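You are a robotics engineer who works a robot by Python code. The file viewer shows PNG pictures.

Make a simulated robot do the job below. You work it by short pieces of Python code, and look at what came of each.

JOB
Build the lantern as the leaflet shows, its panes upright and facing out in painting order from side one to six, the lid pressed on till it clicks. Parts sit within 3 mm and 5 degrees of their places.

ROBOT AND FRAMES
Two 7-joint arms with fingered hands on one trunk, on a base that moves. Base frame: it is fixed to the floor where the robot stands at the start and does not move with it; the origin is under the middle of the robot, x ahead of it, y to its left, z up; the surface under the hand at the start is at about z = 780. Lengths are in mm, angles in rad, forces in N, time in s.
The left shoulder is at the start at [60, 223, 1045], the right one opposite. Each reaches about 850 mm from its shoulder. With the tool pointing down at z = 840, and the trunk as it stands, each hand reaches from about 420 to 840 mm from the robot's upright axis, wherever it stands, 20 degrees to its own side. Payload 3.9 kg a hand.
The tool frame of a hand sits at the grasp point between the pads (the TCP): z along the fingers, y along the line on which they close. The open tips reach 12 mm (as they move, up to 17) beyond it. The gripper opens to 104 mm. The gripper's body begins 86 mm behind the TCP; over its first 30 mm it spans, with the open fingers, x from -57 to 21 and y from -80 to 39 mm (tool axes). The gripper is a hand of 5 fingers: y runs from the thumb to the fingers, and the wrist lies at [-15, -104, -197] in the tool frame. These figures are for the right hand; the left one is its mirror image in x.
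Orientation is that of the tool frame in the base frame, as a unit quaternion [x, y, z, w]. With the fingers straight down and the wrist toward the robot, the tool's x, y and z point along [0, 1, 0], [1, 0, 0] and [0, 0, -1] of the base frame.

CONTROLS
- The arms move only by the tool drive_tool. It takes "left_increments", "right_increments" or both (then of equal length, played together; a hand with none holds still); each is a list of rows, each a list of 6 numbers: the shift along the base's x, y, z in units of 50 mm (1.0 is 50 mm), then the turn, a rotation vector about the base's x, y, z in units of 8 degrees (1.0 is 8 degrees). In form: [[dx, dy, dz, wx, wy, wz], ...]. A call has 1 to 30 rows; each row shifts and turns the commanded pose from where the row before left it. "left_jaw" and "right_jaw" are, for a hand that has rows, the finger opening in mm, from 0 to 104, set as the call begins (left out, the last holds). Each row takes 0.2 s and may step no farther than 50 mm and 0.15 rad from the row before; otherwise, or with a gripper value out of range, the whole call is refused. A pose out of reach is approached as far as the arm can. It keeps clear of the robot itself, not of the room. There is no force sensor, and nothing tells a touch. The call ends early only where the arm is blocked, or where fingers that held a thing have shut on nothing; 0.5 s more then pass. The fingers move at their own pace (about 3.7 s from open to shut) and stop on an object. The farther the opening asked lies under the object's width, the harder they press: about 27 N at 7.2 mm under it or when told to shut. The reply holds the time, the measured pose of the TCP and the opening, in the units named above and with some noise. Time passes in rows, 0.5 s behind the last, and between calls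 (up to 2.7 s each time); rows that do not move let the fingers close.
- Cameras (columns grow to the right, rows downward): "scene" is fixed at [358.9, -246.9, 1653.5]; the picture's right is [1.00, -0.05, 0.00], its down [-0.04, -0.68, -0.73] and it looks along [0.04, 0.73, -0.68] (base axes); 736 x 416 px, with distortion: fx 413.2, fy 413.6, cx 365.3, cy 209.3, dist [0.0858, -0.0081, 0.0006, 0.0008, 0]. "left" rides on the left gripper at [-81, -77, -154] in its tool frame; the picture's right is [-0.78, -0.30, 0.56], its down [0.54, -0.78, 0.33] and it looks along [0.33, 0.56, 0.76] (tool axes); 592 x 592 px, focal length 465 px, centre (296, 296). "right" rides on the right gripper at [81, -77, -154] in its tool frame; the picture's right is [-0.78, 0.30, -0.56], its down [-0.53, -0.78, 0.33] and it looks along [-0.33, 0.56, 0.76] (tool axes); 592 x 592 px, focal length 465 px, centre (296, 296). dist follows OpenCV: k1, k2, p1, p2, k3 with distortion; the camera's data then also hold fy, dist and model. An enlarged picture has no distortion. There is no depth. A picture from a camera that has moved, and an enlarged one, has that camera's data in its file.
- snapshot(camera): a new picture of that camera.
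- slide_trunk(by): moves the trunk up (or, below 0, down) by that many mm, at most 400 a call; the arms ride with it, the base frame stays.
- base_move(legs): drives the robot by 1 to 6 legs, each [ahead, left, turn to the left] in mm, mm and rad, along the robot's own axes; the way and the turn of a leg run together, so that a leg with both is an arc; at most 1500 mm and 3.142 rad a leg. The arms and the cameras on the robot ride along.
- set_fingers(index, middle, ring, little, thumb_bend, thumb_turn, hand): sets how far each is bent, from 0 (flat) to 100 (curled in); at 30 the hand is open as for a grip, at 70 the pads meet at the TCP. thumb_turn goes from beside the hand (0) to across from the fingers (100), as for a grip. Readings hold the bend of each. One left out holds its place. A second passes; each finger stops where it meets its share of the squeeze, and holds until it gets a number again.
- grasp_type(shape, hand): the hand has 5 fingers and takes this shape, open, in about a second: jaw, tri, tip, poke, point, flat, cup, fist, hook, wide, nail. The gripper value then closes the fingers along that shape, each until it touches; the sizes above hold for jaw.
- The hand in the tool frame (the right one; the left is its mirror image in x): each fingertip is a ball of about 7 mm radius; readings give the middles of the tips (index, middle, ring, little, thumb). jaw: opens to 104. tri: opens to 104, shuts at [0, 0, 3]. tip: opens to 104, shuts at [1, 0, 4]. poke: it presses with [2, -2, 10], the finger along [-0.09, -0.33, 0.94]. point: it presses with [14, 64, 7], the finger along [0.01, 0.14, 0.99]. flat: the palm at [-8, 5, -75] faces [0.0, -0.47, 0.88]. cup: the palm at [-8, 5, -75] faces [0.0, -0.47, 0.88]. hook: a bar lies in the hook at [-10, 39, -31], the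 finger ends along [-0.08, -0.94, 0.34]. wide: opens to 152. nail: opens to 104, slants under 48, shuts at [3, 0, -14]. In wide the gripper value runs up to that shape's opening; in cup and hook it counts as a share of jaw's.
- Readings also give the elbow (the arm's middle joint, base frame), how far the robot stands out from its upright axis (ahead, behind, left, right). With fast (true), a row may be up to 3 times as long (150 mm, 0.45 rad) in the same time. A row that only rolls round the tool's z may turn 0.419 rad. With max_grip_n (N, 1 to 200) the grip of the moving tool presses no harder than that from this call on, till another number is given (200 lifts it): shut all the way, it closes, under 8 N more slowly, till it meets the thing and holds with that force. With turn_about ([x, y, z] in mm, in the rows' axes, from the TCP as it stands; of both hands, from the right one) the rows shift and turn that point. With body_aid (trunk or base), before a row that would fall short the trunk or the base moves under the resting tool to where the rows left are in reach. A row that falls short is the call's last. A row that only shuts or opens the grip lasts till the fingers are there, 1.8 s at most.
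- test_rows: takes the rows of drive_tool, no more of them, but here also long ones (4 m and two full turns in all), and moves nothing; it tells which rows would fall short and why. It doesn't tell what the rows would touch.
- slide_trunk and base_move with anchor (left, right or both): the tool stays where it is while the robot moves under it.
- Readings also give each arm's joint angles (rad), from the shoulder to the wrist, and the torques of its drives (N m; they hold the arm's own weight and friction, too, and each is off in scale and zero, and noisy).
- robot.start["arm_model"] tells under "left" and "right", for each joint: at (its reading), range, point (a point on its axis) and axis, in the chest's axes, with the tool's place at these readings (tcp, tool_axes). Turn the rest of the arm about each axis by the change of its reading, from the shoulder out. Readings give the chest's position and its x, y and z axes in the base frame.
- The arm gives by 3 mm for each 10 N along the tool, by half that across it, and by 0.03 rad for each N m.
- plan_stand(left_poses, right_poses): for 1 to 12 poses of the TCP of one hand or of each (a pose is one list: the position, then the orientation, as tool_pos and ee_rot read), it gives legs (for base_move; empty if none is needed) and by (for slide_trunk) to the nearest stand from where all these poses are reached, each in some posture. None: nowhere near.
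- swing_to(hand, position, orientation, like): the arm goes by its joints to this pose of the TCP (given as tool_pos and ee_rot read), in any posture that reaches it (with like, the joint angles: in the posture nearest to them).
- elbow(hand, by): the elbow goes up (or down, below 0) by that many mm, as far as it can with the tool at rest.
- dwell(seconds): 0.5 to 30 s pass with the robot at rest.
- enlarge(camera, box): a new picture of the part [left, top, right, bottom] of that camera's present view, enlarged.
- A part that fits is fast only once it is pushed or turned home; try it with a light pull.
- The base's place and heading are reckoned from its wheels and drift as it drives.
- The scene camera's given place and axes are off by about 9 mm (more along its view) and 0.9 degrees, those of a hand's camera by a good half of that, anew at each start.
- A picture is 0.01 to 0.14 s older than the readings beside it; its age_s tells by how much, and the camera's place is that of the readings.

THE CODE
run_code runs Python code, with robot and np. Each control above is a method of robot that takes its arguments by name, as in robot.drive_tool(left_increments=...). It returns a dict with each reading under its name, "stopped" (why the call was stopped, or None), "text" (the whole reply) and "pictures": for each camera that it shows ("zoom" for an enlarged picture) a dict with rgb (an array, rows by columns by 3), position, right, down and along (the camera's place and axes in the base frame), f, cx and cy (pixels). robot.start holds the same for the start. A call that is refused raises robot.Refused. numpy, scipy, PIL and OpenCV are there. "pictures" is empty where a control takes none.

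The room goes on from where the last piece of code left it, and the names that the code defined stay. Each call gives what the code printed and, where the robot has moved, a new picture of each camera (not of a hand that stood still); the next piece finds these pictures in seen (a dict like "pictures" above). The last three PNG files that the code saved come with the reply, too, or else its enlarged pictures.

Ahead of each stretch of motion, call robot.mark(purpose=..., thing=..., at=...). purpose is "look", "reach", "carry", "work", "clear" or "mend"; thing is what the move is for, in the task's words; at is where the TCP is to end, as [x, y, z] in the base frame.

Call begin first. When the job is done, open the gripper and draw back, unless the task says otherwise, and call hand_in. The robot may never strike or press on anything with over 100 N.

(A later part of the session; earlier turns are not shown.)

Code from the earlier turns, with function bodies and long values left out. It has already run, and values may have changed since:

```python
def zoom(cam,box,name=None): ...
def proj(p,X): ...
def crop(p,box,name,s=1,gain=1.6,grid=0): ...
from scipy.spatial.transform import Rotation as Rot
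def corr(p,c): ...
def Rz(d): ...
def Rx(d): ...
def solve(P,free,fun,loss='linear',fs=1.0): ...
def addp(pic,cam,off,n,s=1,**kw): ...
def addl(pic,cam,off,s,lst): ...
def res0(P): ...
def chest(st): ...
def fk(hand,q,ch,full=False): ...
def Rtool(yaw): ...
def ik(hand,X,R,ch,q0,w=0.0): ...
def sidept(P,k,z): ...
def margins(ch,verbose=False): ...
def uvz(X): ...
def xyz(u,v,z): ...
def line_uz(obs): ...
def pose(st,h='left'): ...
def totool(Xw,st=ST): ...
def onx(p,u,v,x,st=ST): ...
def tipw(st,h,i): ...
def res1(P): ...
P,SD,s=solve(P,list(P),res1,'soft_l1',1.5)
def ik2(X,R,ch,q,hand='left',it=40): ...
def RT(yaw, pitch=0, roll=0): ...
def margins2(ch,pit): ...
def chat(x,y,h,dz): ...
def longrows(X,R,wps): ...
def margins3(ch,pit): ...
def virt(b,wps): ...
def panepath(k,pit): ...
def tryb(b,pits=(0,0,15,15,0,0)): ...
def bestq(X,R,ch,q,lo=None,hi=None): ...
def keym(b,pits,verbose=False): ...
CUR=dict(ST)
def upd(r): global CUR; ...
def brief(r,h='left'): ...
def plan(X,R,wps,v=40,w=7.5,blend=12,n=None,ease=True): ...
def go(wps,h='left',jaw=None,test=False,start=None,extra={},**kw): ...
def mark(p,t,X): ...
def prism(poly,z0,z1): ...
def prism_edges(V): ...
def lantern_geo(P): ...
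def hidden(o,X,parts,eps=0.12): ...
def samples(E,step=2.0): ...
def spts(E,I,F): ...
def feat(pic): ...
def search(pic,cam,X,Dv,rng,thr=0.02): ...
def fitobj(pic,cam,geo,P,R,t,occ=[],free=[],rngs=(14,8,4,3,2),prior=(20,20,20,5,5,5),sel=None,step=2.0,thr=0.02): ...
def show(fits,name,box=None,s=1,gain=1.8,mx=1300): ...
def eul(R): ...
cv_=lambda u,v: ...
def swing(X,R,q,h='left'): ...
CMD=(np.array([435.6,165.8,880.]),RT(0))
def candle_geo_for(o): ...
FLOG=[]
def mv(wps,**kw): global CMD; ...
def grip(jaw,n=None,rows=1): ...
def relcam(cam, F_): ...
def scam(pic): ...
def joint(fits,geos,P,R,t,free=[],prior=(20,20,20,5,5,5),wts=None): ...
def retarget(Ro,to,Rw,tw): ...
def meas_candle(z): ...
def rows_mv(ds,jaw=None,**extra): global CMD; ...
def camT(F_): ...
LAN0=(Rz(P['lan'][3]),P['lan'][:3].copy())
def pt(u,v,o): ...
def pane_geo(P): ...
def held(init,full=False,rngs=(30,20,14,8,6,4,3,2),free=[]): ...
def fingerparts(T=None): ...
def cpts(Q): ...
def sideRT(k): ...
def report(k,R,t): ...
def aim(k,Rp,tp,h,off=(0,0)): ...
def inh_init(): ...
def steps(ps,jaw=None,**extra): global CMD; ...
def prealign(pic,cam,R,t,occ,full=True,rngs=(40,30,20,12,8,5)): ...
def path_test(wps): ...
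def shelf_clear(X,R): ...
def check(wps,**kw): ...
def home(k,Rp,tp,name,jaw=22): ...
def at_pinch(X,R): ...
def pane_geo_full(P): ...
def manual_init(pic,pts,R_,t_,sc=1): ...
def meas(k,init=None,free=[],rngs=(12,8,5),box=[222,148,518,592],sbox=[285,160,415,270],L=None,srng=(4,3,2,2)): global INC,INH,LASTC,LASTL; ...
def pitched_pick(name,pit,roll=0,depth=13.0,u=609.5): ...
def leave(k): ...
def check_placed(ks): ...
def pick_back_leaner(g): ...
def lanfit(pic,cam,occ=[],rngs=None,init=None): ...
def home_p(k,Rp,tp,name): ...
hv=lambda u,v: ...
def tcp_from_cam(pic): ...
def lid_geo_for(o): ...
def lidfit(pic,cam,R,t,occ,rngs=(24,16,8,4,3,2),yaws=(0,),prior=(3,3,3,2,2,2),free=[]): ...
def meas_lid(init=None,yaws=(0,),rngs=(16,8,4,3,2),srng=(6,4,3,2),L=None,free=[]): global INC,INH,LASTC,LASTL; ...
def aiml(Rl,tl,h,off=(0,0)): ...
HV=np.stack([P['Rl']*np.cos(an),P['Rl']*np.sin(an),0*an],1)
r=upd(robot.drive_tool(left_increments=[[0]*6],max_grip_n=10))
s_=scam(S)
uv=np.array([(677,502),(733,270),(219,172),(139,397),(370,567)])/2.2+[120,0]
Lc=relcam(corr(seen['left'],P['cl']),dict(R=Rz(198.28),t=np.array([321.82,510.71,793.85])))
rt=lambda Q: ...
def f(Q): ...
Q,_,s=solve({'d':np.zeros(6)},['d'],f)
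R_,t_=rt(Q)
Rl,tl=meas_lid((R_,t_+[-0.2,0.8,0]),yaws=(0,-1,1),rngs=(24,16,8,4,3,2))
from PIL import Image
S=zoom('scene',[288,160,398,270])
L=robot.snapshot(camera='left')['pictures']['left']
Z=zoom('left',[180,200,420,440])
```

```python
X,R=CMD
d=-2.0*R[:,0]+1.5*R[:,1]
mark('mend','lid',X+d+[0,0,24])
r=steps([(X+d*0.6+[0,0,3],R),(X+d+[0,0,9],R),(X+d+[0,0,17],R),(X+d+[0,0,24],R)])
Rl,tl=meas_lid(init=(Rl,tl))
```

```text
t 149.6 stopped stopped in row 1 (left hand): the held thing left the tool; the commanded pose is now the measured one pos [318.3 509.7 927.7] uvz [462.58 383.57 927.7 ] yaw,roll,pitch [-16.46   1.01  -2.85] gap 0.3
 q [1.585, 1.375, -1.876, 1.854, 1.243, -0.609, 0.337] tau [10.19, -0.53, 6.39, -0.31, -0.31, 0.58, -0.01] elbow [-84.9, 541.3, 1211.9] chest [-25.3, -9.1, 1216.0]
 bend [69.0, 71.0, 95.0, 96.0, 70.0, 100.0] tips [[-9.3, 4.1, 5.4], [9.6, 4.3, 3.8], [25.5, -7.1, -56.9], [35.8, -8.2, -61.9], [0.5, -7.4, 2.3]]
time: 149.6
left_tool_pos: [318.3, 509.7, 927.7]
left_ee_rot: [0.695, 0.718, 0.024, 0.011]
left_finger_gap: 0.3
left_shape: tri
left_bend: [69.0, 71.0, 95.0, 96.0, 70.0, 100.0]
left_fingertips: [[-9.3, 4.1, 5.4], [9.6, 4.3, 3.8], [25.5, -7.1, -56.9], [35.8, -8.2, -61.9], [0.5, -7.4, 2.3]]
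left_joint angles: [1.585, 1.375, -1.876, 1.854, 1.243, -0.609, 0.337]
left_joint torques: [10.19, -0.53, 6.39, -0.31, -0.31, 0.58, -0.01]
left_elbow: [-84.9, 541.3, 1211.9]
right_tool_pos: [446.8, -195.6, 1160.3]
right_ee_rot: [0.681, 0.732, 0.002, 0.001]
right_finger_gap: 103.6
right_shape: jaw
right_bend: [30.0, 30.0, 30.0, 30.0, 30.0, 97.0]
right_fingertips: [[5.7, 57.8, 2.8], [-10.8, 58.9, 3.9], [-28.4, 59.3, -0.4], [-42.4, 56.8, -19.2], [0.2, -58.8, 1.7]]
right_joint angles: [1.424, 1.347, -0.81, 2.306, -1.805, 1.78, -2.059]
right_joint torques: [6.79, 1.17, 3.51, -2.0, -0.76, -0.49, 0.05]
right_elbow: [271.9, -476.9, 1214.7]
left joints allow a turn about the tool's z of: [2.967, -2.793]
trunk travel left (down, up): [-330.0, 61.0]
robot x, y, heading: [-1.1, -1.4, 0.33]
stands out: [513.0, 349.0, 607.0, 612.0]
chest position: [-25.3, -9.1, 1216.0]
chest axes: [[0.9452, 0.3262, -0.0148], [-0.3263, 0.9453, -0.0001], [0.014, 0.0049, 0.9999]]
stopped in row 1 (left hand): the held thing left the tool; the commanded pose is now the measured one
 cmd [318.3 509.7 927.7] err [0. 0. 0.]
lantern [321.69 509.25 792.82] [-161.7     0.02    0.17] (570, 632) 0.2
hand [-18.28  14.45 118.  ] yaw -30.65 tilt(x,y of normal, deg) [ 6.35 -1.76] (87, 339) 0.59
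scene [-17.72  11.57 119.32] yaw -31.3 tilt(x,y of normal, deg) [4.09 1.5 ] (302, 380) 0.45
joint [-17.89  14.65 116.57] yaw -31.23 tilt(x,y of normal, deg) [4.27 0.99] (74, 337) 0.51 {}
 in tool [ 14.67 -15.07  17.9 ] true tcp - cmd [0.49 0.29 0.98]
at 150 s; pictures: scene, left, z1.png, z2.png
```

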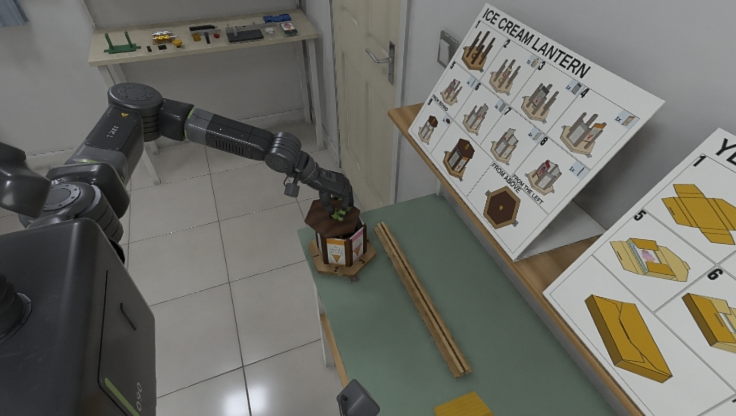

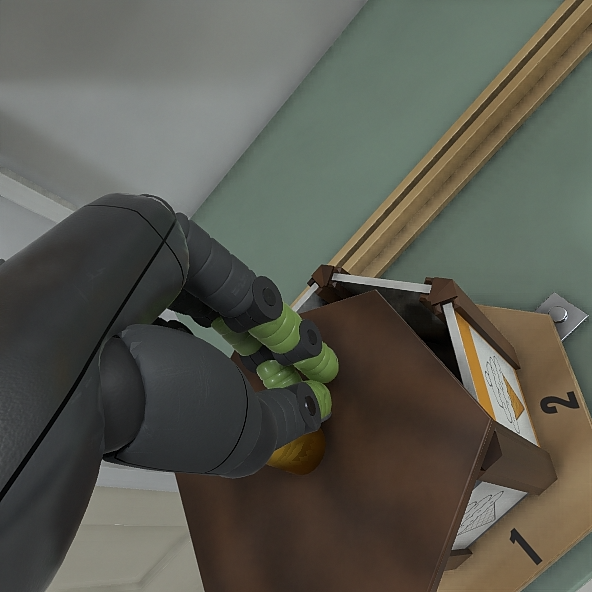

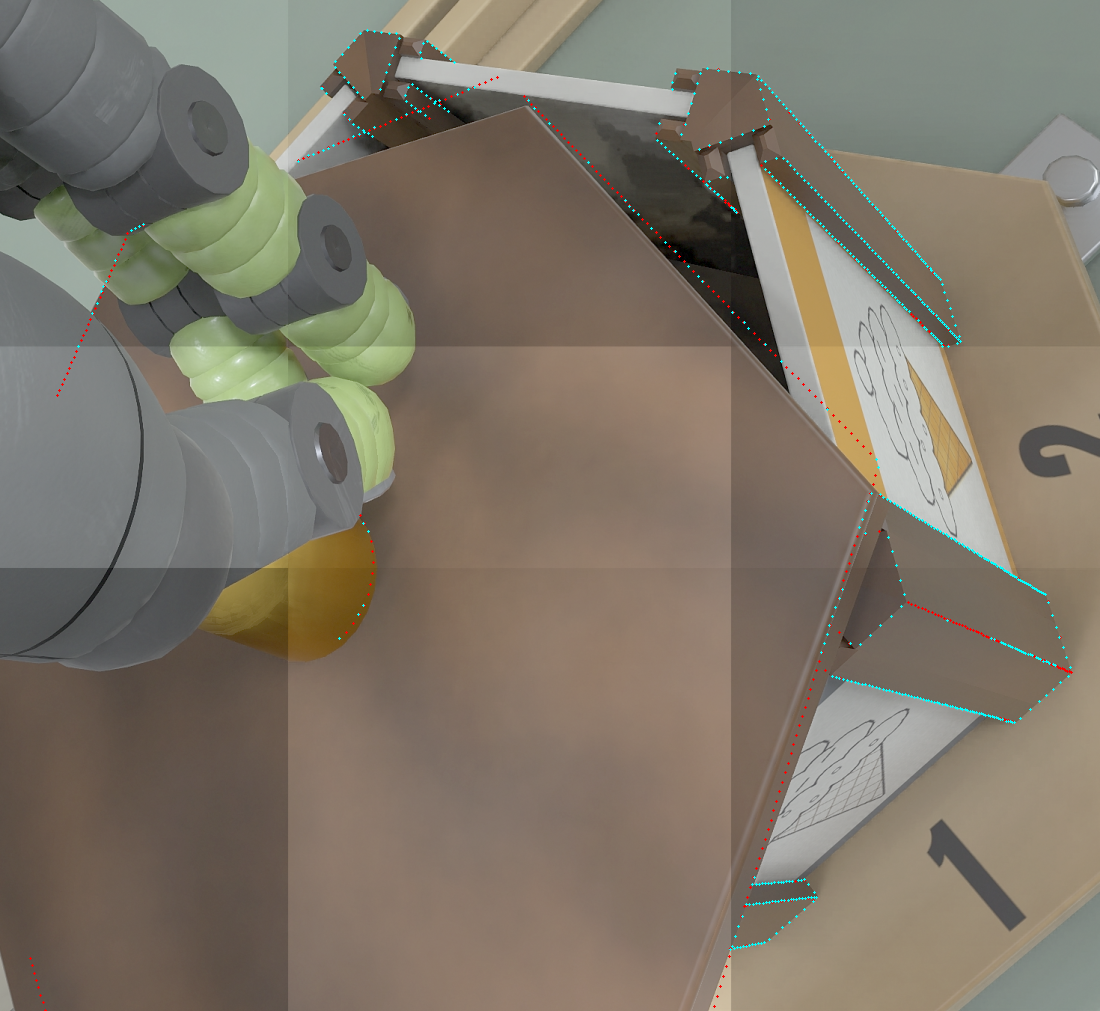

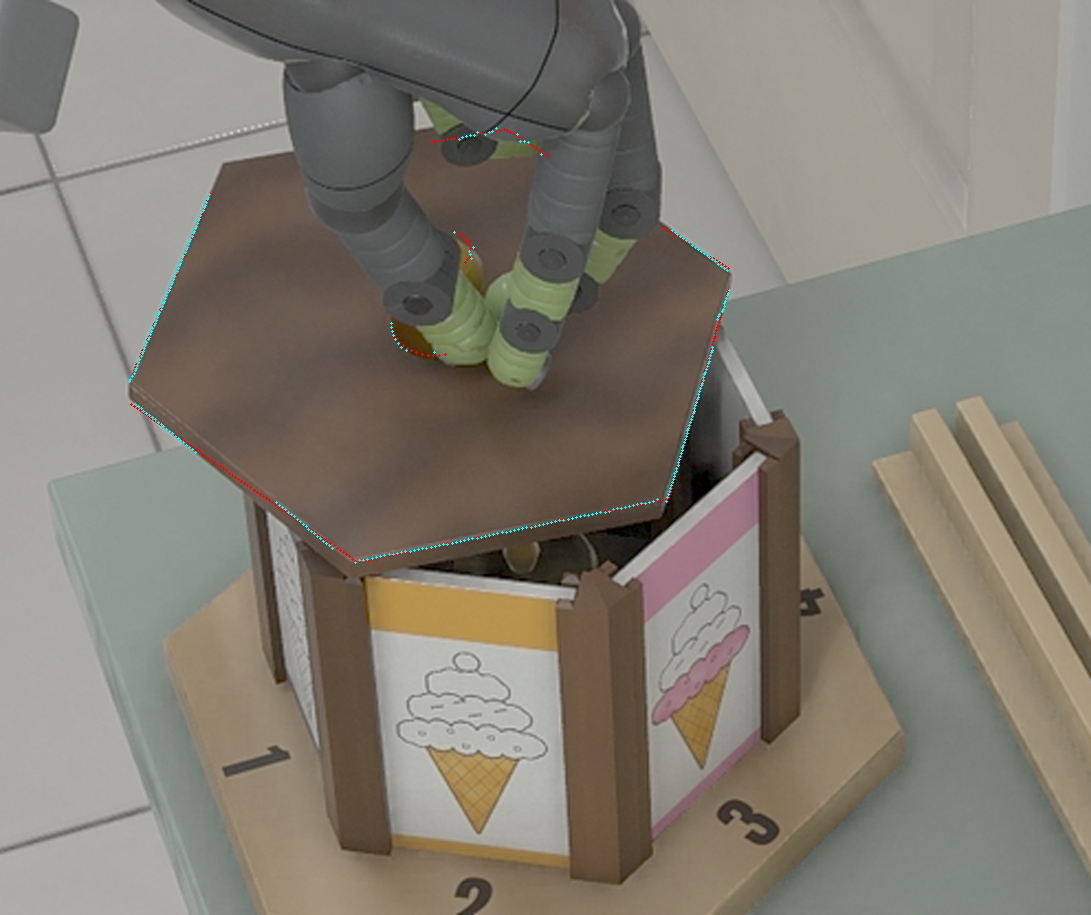

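```python
X,R=CMD
d=-1.5*R[:,0]+1.5*R[:,1]
mark('mend','lid',X+d+[0,0,26])
r=steps([(X+d*0.7+[0,0,3],R),(X+d+[0,0,10],R),(X+d+[0,0,19],R),(X+d+[0,0,26],R)])
Rl,tl=meas_lid(init=(Rl,tl),rngs=(60,40,24,16,8,4,3,2),srng=(10,6,4,3,2))
```

```text
t 150.9 stopped None pos [318.8 508.4 954.2] uvz [462.64 382.18 954.2 ] yaw,roll,pitch [-16.46   1.09  -2.77] gap 0.3
 q [1.625, 1.389, -1.836, 1.876, 1.288, -0.682, 0.311] tau [11.03, -0.96, 6.81, -0.19, -0.26, 0.57, 0.04] elbow [-89.0, 541.0, 1213.4] chest [-25.2, -8.9, 1216.0]
 bend [70.0, 71.0, 99.0, 99.0, 70.0, 100.0] tips [[-8.4, 3.2, 4.3], [8.6, 3.9, 4.3], [24.5, -5.5, -61.1], [36.0, -7.1, -65.6], [0.0, -6.2, 2.9]]
 cmd [319.85 508.25 953.75] err [-1.05  0.15  0.45]
lantern [321.06 509.72 795.45] [-161.63    0.01    0.08] (533, 627) 0.19
hand [-17.41  15.7  113.87] yaw -32.49 tilt(x,y of normal, deg) [ 6.49 -5.89] (145, 272) 0.46
scene [-17.31  15.22 114.47] yaw -32.33 tilt(x,y of normal, deg) [ 6.82 -5.75] (409, 416) 0.34
joint [-17.39  15.51 114.14] yaw -32.43 tilt(x,y of normal, deg) [ 6.87 -5.8 ] (212, 346) 0.33 {}
 in tool [ 16.6  -16.81  44.21] true tcp - cmd [-0.    0.13 -1.2 ]
at 151 s; pictures: scene, left, z1.png, z2.png
```

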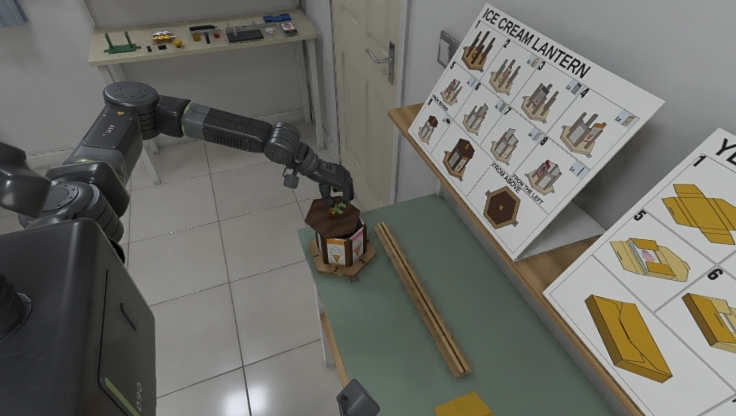

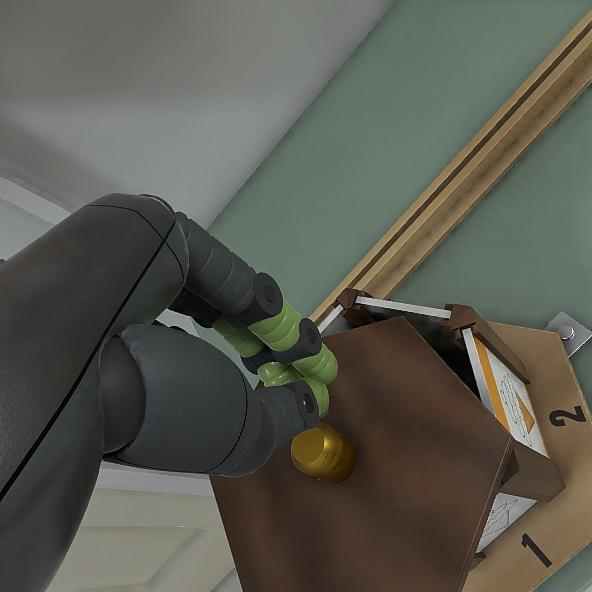

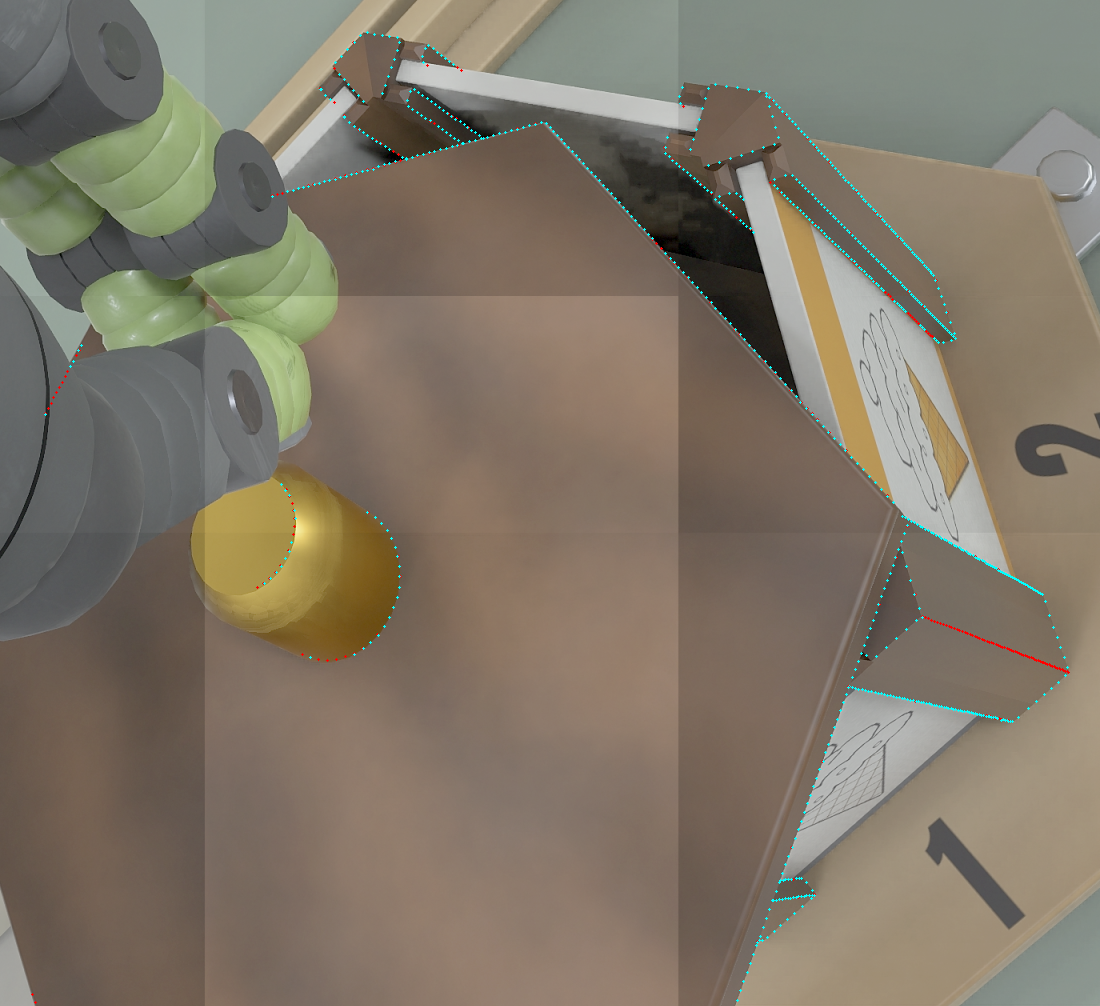

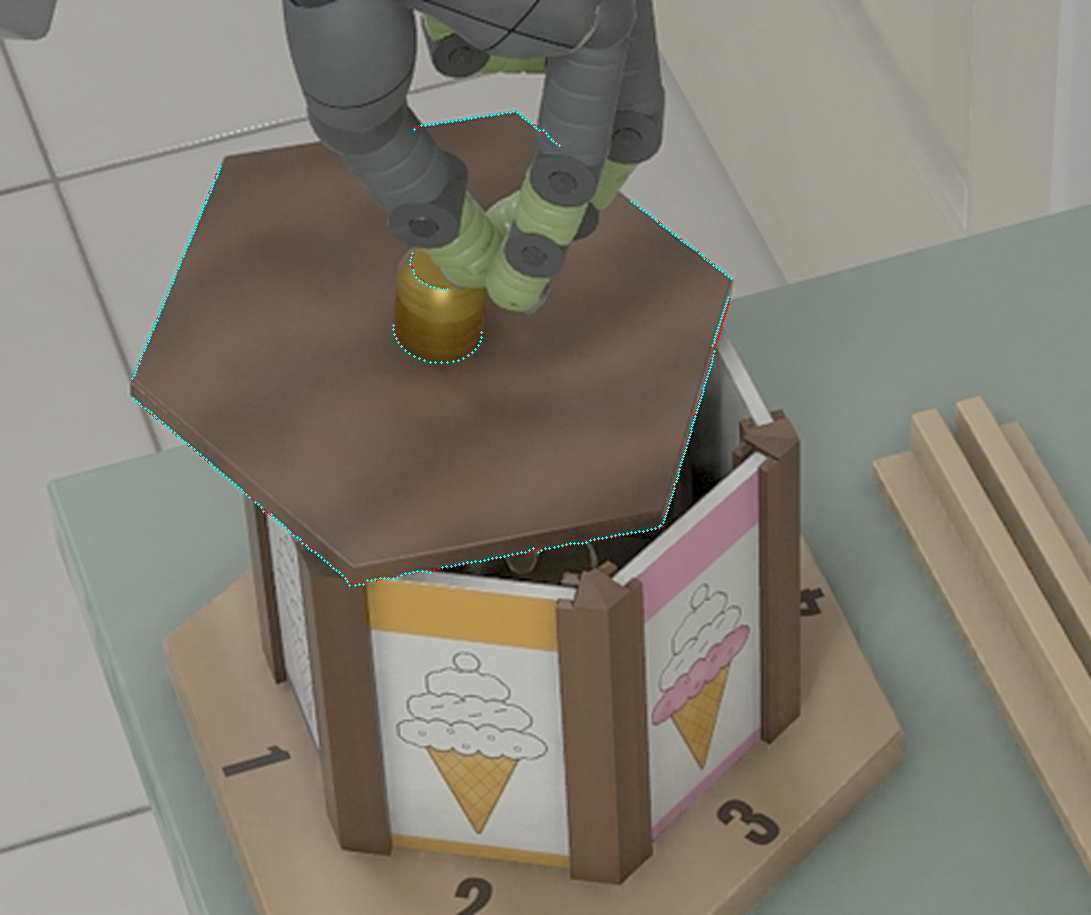

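```python
n=Rl[:,2]; ax=np.cross([0,0,1],n); T=Rot.from_rotvec(ax/np.linalg.norm(ax)*np.arcsin(np.linalg.norm(ax))).as_matrix()
Rg=T@RT(-26)
Xg=tl-Rg@np.array([0.3,1.8,14.0])
print(Xg)
from scipy.spatial.transform import Slerp
X0,R0=CMD
sl=Slerp([0,1],Rot.from_matrix([R0,Rg]))
Xp=Xg+n*27
ps=[]
for s in (0.08,0.28,0.52,0.76,0.93): ps.append((X0+(Xp-X0)*s+[0,0,1.5*np.sin(np.pi*s)],sl(s).as_matrix()))
for h in (24,17,10,4,1,0): ps.append((Xg+n*h,Rg))
# is the later path in reach?
A=Rz(18.33)@Rl.T
Xe=A@(Xg-tl)+LAN0[1]+[0,0,128];Re=A@Rg
print(robot.test_rows(left_increments=longrows(X0,R0,ps+[(Xg+[0,0,14],Rg),(Xe,Re),(Xe-[0,0,30],Re)]))['text'])
print(shelf_clear(Xe,Re),shelf_clear(Xg,Rg))
mark('mend','lid',Xg)
r=steps(ps,jaw=38)
Rl,tl=meas_lid(init=(Rl,tl),rngs=(30,16,8,4,3,2))
```

```text
[304.48 523.92 921.98]
every row is in reach
left fingertips at the last pose, as now bent (base frame): [[327.0, 502.0, 903.0], [319.0, 517.0, 903.0], [304.0, 529.0, 968.0], [299.0, 539.0, 973.0], [315.0, 506.0, 904.0]]
(156, 4) (154, 5)
t 153.4 stopped None pos [304.  523.2 922.1] uvz [453.26 400.89 922.1 ] yaw,roll,pitch [-26.07   4.68   7.8 ] gap 35.4
 q [1.595, 1.316, -1.843, 1.752, 1.44, -0.799, -0.002] tau [10.46, -1.21, 6.3, -0.96, 0.0, 0.61, 0.01] elbow [-65.6, 543.6, 1213.3] chest [-25.1, -8.8, 1216.0]
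 bend [55.0, 55.0, 95.0, 96.0, 56.0, 100.0] tips [[-8.7, 26.5, 4.4], [8.2, 25.9, 4.4], [24.4, -7.0, -55.0], [35.5, -8.5, -61.9], [0.3, -26.2, 3.0]]
 cmd [304.48 523.92 921.98] err [-0.48 -0.72  0.12]
lantern [322.27 510.54 792.54] [-161.72    0.09    0.16] (474, 556) 0.2
hand [-17.51  15.56 114.21] yaw -32.58 tilt(x,y of normal, deg) [ 6.6  -5.81] (326, 379) 0.53
scene [-17.31  15.21 114.49] yaw -32.34 tilt(x,y of normal, deg) [ 6.8  -5.76] (384, 421) 0.38
joint [-17.49  15.57 114.2 ] yaw -32.54 tilt(x,y of normal, deg) [ 6.63 -5.8 ] (329, 379) 0.37 {}
 in tool [ 1.94  2.21 15.49] true tcp - cmd [-0.44 -1.66  1.45]
at 153 s; pictures: scene, left, z1.png, z2.png
```

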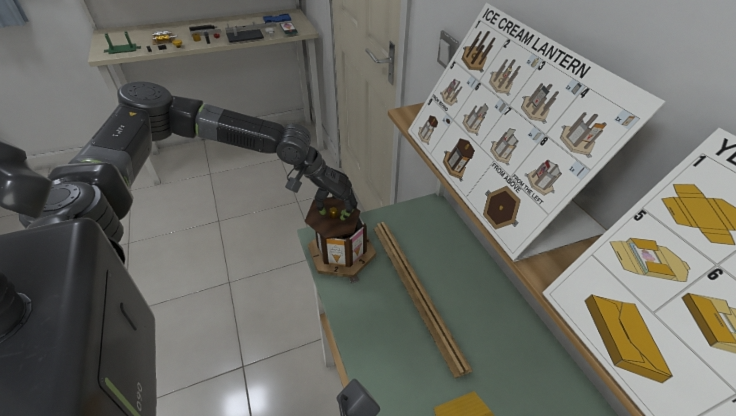

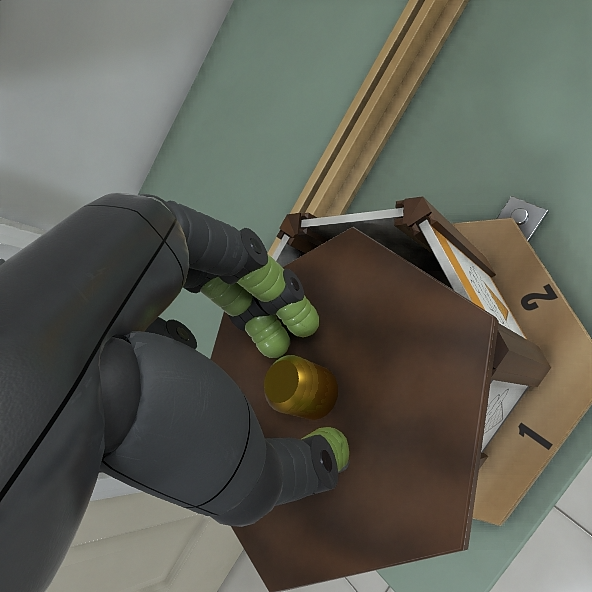

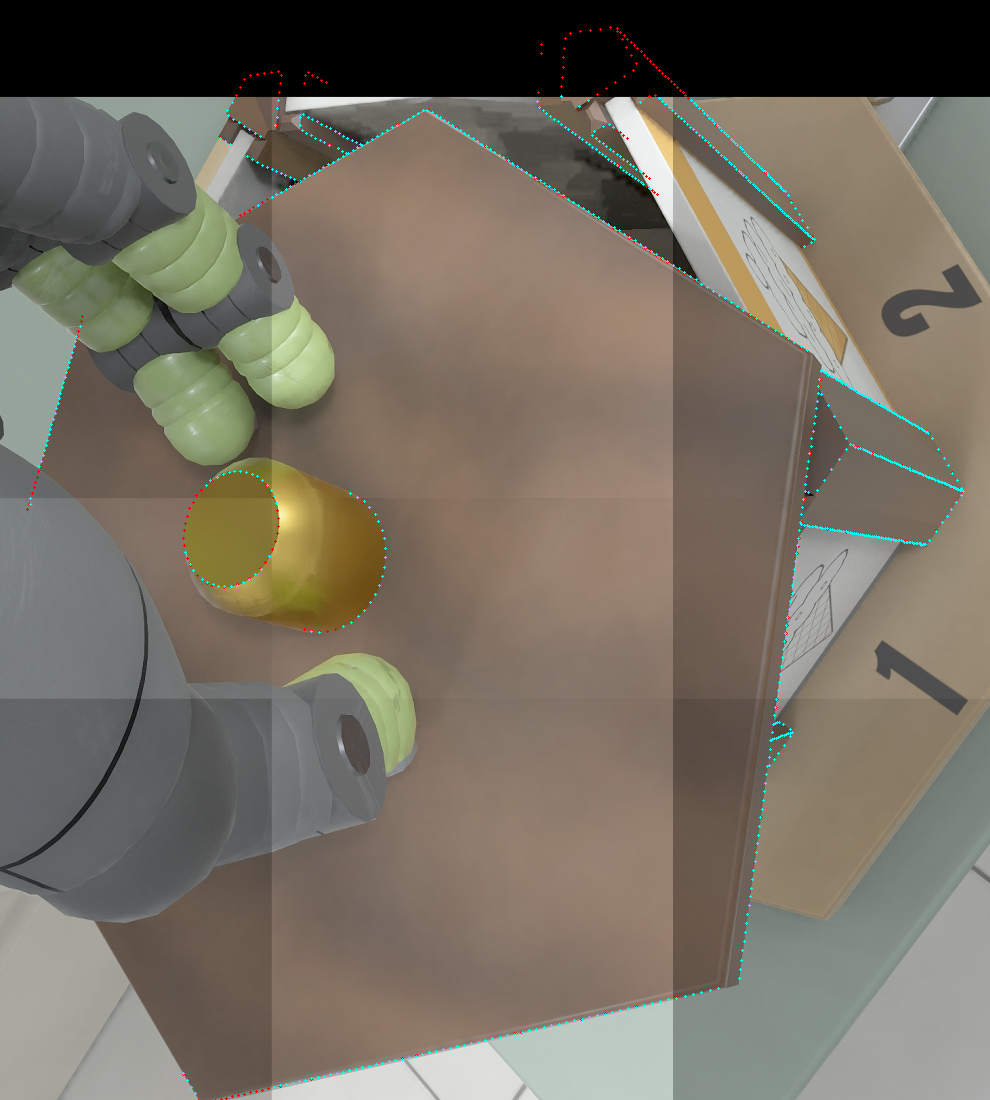

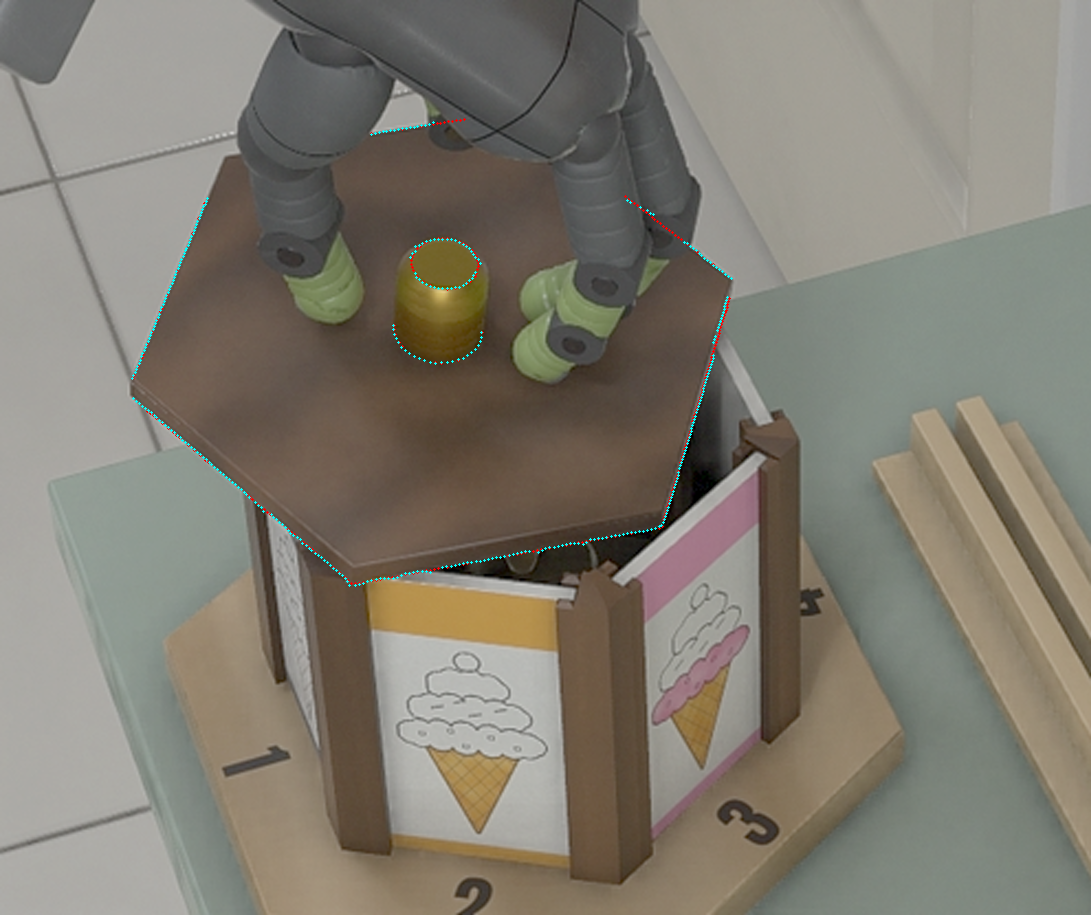

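```python
X,R=CMD
d=R@np.array([1.9,0.6,1.4])
mark('mend','lid',X+d)
r=steps([(X+d*0.6,R),(X+d,R),(X+d,R),(X+d,R),(X+d,R)],jaw=13,max_grip_n=10)
Rl,tl=meas_lid(init=(Rl,tl),rngs=(30,16,8,4,3,2))
```

```text
t 154.9 stopped None pos [305.4 526.1 920.5] uvz [455.5 403.2 920.5] yaw,roll,pitch [-26.07   4.68   7.8 ] gap 18.4
 q [1.592, 1.312, -1.843, 1.744, 1.445, -0.796, -0.009] tau [11.24, -0.49, 6.83, -0.47, -0.18, 0.56, 0.06] elbow [-64.8, 543.9, 1214.7] chest [-25.1, -8.7, 1216.0]
 bend [65.0, 65.0, 99.0, 100.0, 63.0, 100.0] tips [[-9.3, 13.5, 3.3], [9.1, 14.7, 2.9], [23.9, -8.1, -62.2], [34.6, -7.5, -68.4], [0.0, -15.3, 1.4]]
 cmd [305.16 525.86 920.68] err [ 0.24  0.24 -0.18]
lantern [322.01 510.3  793.42] [-161.69    0.05    0.09] (527, 631) 0.25
hand [-15.71  15.57 114.09] yaw -30.98 tilt(x,y of normal, deg) [ 6.15 -5.84] (318, 378) 0.5
scene [-15.53  15.35 114.21] yaw -30.76 tilt(x,y of normal, deg) [ 6.36 -5.74] (385, 416) 0.41
joint [-15.69  15.57 114.06] yaw -30.96 tilt(x,y of normal, deg) [ 6.15 -5.83] (324, 378) 0.4 {}
 in tool [-1.04  2.53 12.8 ] true tcp - cmd [ 0.4  -0.33  0.25]
at 155 s; pictures: scene, left, z1.png, z2.png
```

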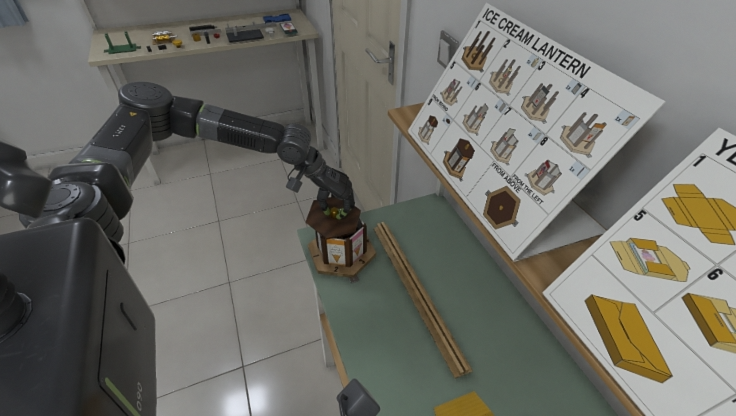

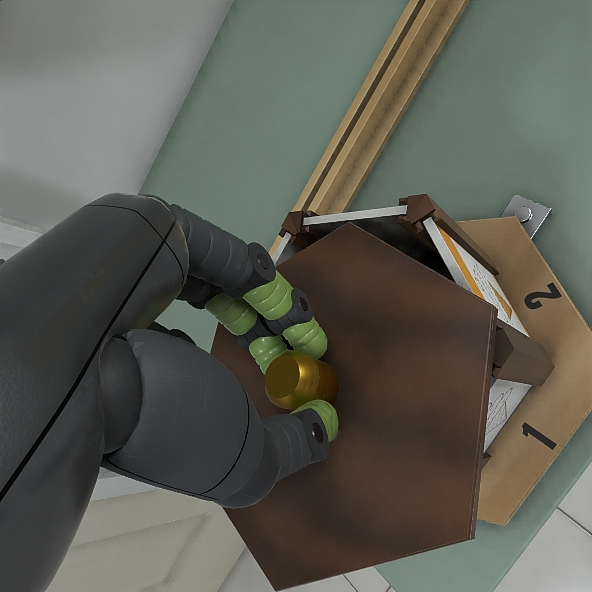

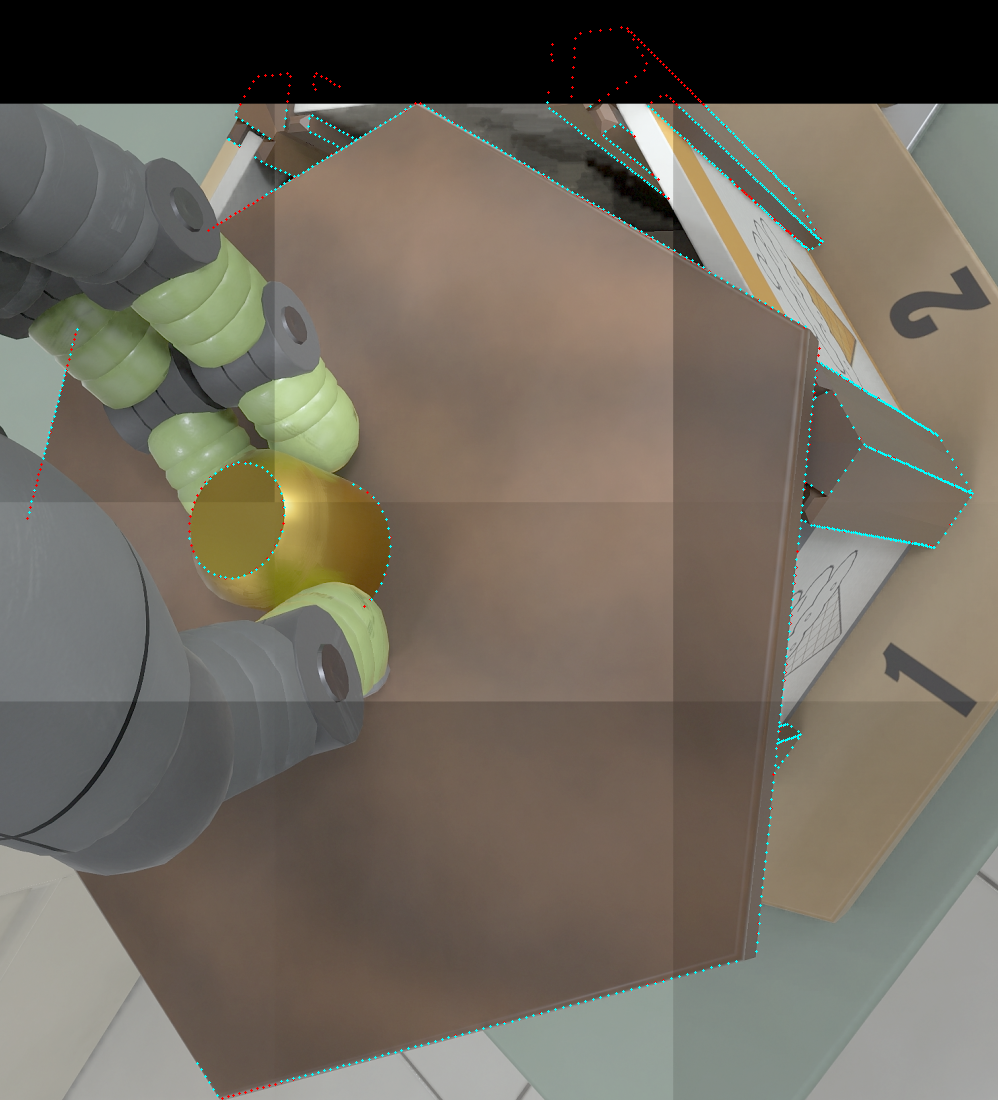

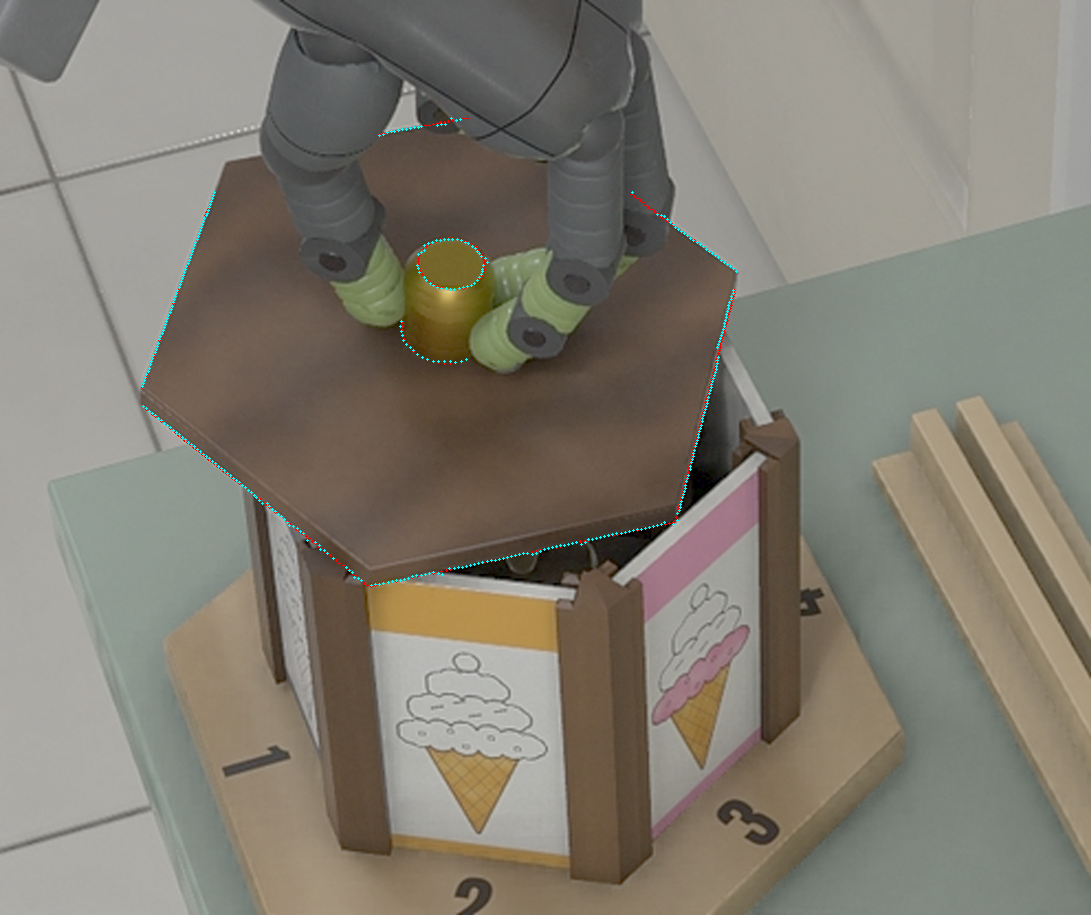

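```python
y0=eul(Rl)[0]
Tl=Rl@Rz(-y0); rv=Rot.from_matrix(Tl).as_rotvec()
o=tl-LAN0[1]
ps=[]
for h,a,s in [(116.5,0,0),(121,.2,0),(126,.55,.04),(129,.85,.16),(129.5,1,.36),(128.5,1,.58),(126.5,1,.79),(124,1,.94),(122.5,1,1)]:
    Rw=Rot.from_rotvec(rv*(1-a)).as_matrix()@Rz(y0+(18.33-y0)*s)
    ps.append(retarget(Rl,tl,Rw,LAN0[1]+[o[0]*(1-s),o[1]*(1-s),h]))
mark('mend','lid',ps[-1][0])
r=steps(ps)
Rl,tl=meas_lid(rngs=(30,16,8,4,3,2))
```

```text
t 157.2 stopped None pos [318.7 510.5 928.6] uvz [463.21 384.21 928.6 ] yaw,roll,pitch [ 5.32 -0.21  0.96] gap 15.8
 q [1.6, 1.319, -1.869, 1.916, 0.96, -0.859, 0.944] tau [10.77, -1.56, 7.16, -0.52, -0.62, 0.39, 0.06] elbow [-65.4, 545.0, 1209.9] chest [-24.0, -8.6, 1215.2]
 bend [66.0, 64.0, 100.0, 100.0, 64.0, 100.0] tips [[-8.7, 14.8, 3.0], [9.0, 14.6, 4.4], [24.3, -5.7, -65.6], [36.9, -5.3, -70.7], [0.2, -14.8, 2.8]]
 cmd [318.98 510.04 928.82] err [-0.28  0.46 -0.22]
lantern [322.43 511.57 793.56] [-161.55    0.02    0.09] (312, 315) 0.23
hand [ -1.29  -0.74 121.68] yaw -2.05 tilt(x,y of normal, deg) [0.26 1.44] (316, 379) 0.51
scene [ -1.44  -0.61 121.74] yaw -2.0 tilt(x,y of normal, deg) [0.14 1.49] (418, 434) 0.29
joint [ -1.32  -0.75 121.75] yaw -2.04 tilt(x,y of normal, deg) [0.25 1.49] (316, 379) 0.33 {}
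 in tool [-0.42  2.53 13.25] true tcp - cmd [-0.6  -1.4   0.02]
at 157 s; pictures: scene, left, z1.png, z2.png
```

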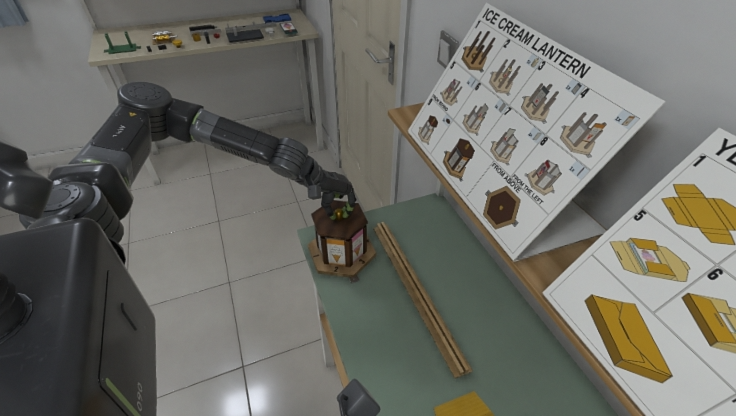

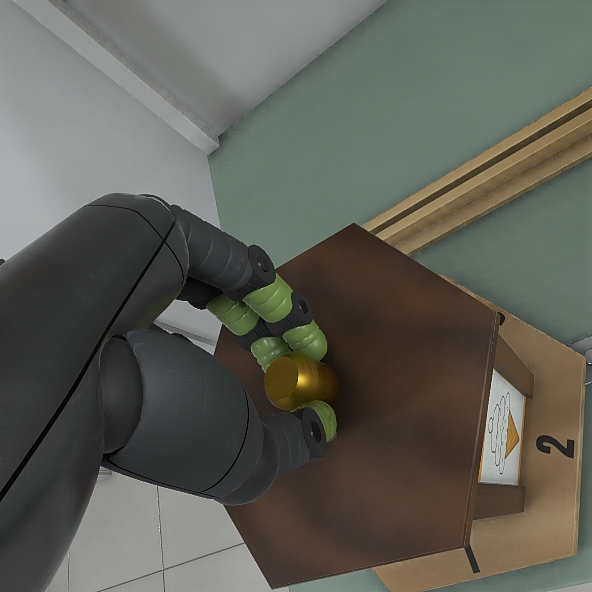

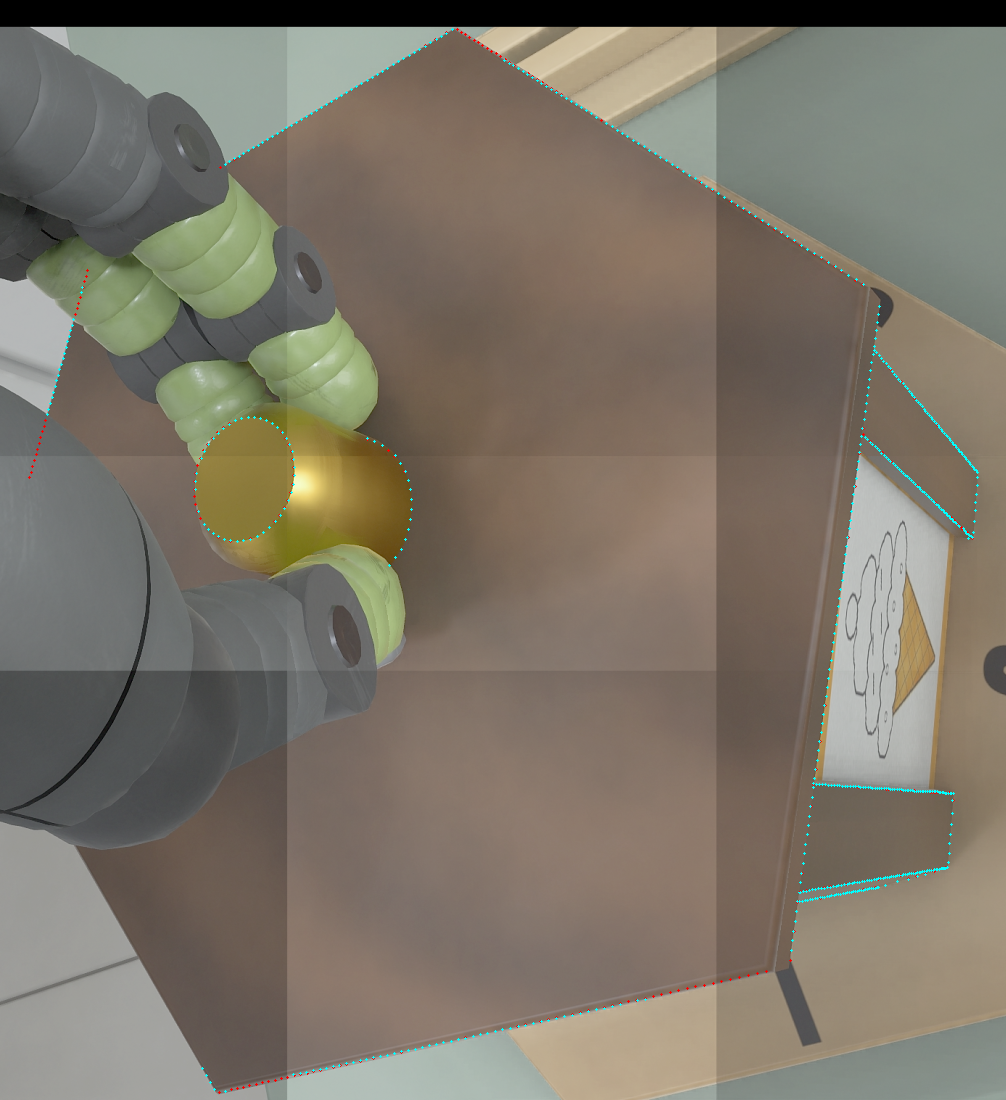

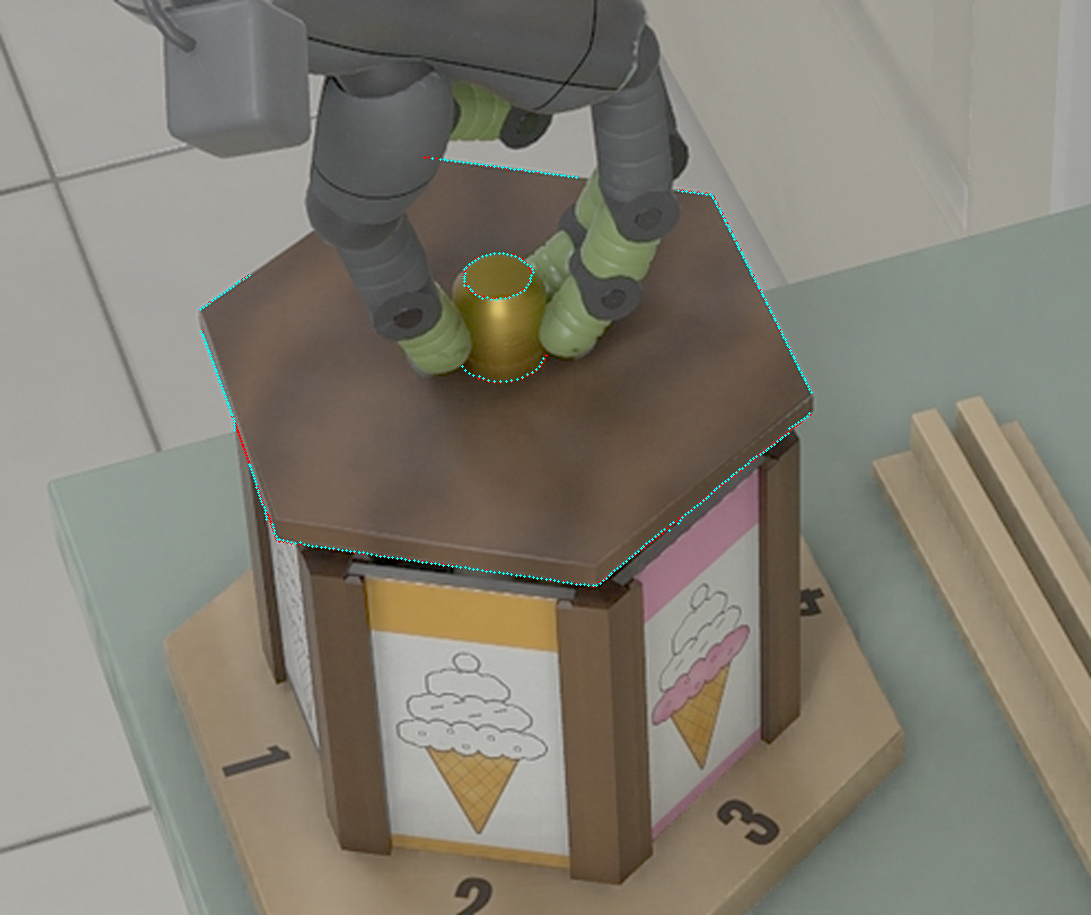

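```python
ps=[aiml(Rl,tl,h) for h in (121,119.5,117.5,115.5,113.5)]
mark('carry','lid',ps[-1][0])
r=steps(ps)
Rl,tl=meas_lid(rngs=(30,16,8,4,3,2))
```

```text
t 158.6 stopped None pos [319.5 509.4 921.8] uvz [463.62 382.91 921.8 ] yaw,roll,pitch [7.23 1.43 0.09] gap 16.2
 q [1.574, 1.299, -1.871, 1.927, 0.871, -0.885, 1.038] tau [10.81, -1.0, 6.88, -0.5, -0.7, 0.46, -0.03] elbow [-60.1, 544.0, 1209.6] chest [-24.0, -8.6, 1215.2]
 bend [66.0, 64.0, 100.0, 100.0, 64.0, 100.0] tips [[-8.7, 14.8, 3.0], [9.0, 14.6, 4.4], [24.3, -5.7, -65.6], [36.9, -5.3, -70.7], [0.2, -14.8, 2.8]]
 cmd [320.23 510.38 920.58] err [-0.73 -0.98  1.22]
lantern [323.34 510.21 793.11] [-161.7     0.11    0.1 ] (314, 320) 0.19
hand [  0.19  -0.42 113.53] yaw 0.18 tilt(x,y of normal, deg) [ 0.68 -0.09] (315, 381) 0.55
scene [  0.04  -0.19 113.49] yaw 0.32 tilt(x,y of normal, deg) [0.63 0.03] (406, 434) 0.28
joint [  0.17  -0.44 113.61] yaw 0.18 tilt(x,y of normal, deg) [0.67 0.01] (329, 382) 0.33 {}
 in tool [-1.54  3.6  15.04] true tcp - cmd [-1.75 -1.43  1.92]
at 159 s; pictures: scene, left, z1.png, z2.png
```

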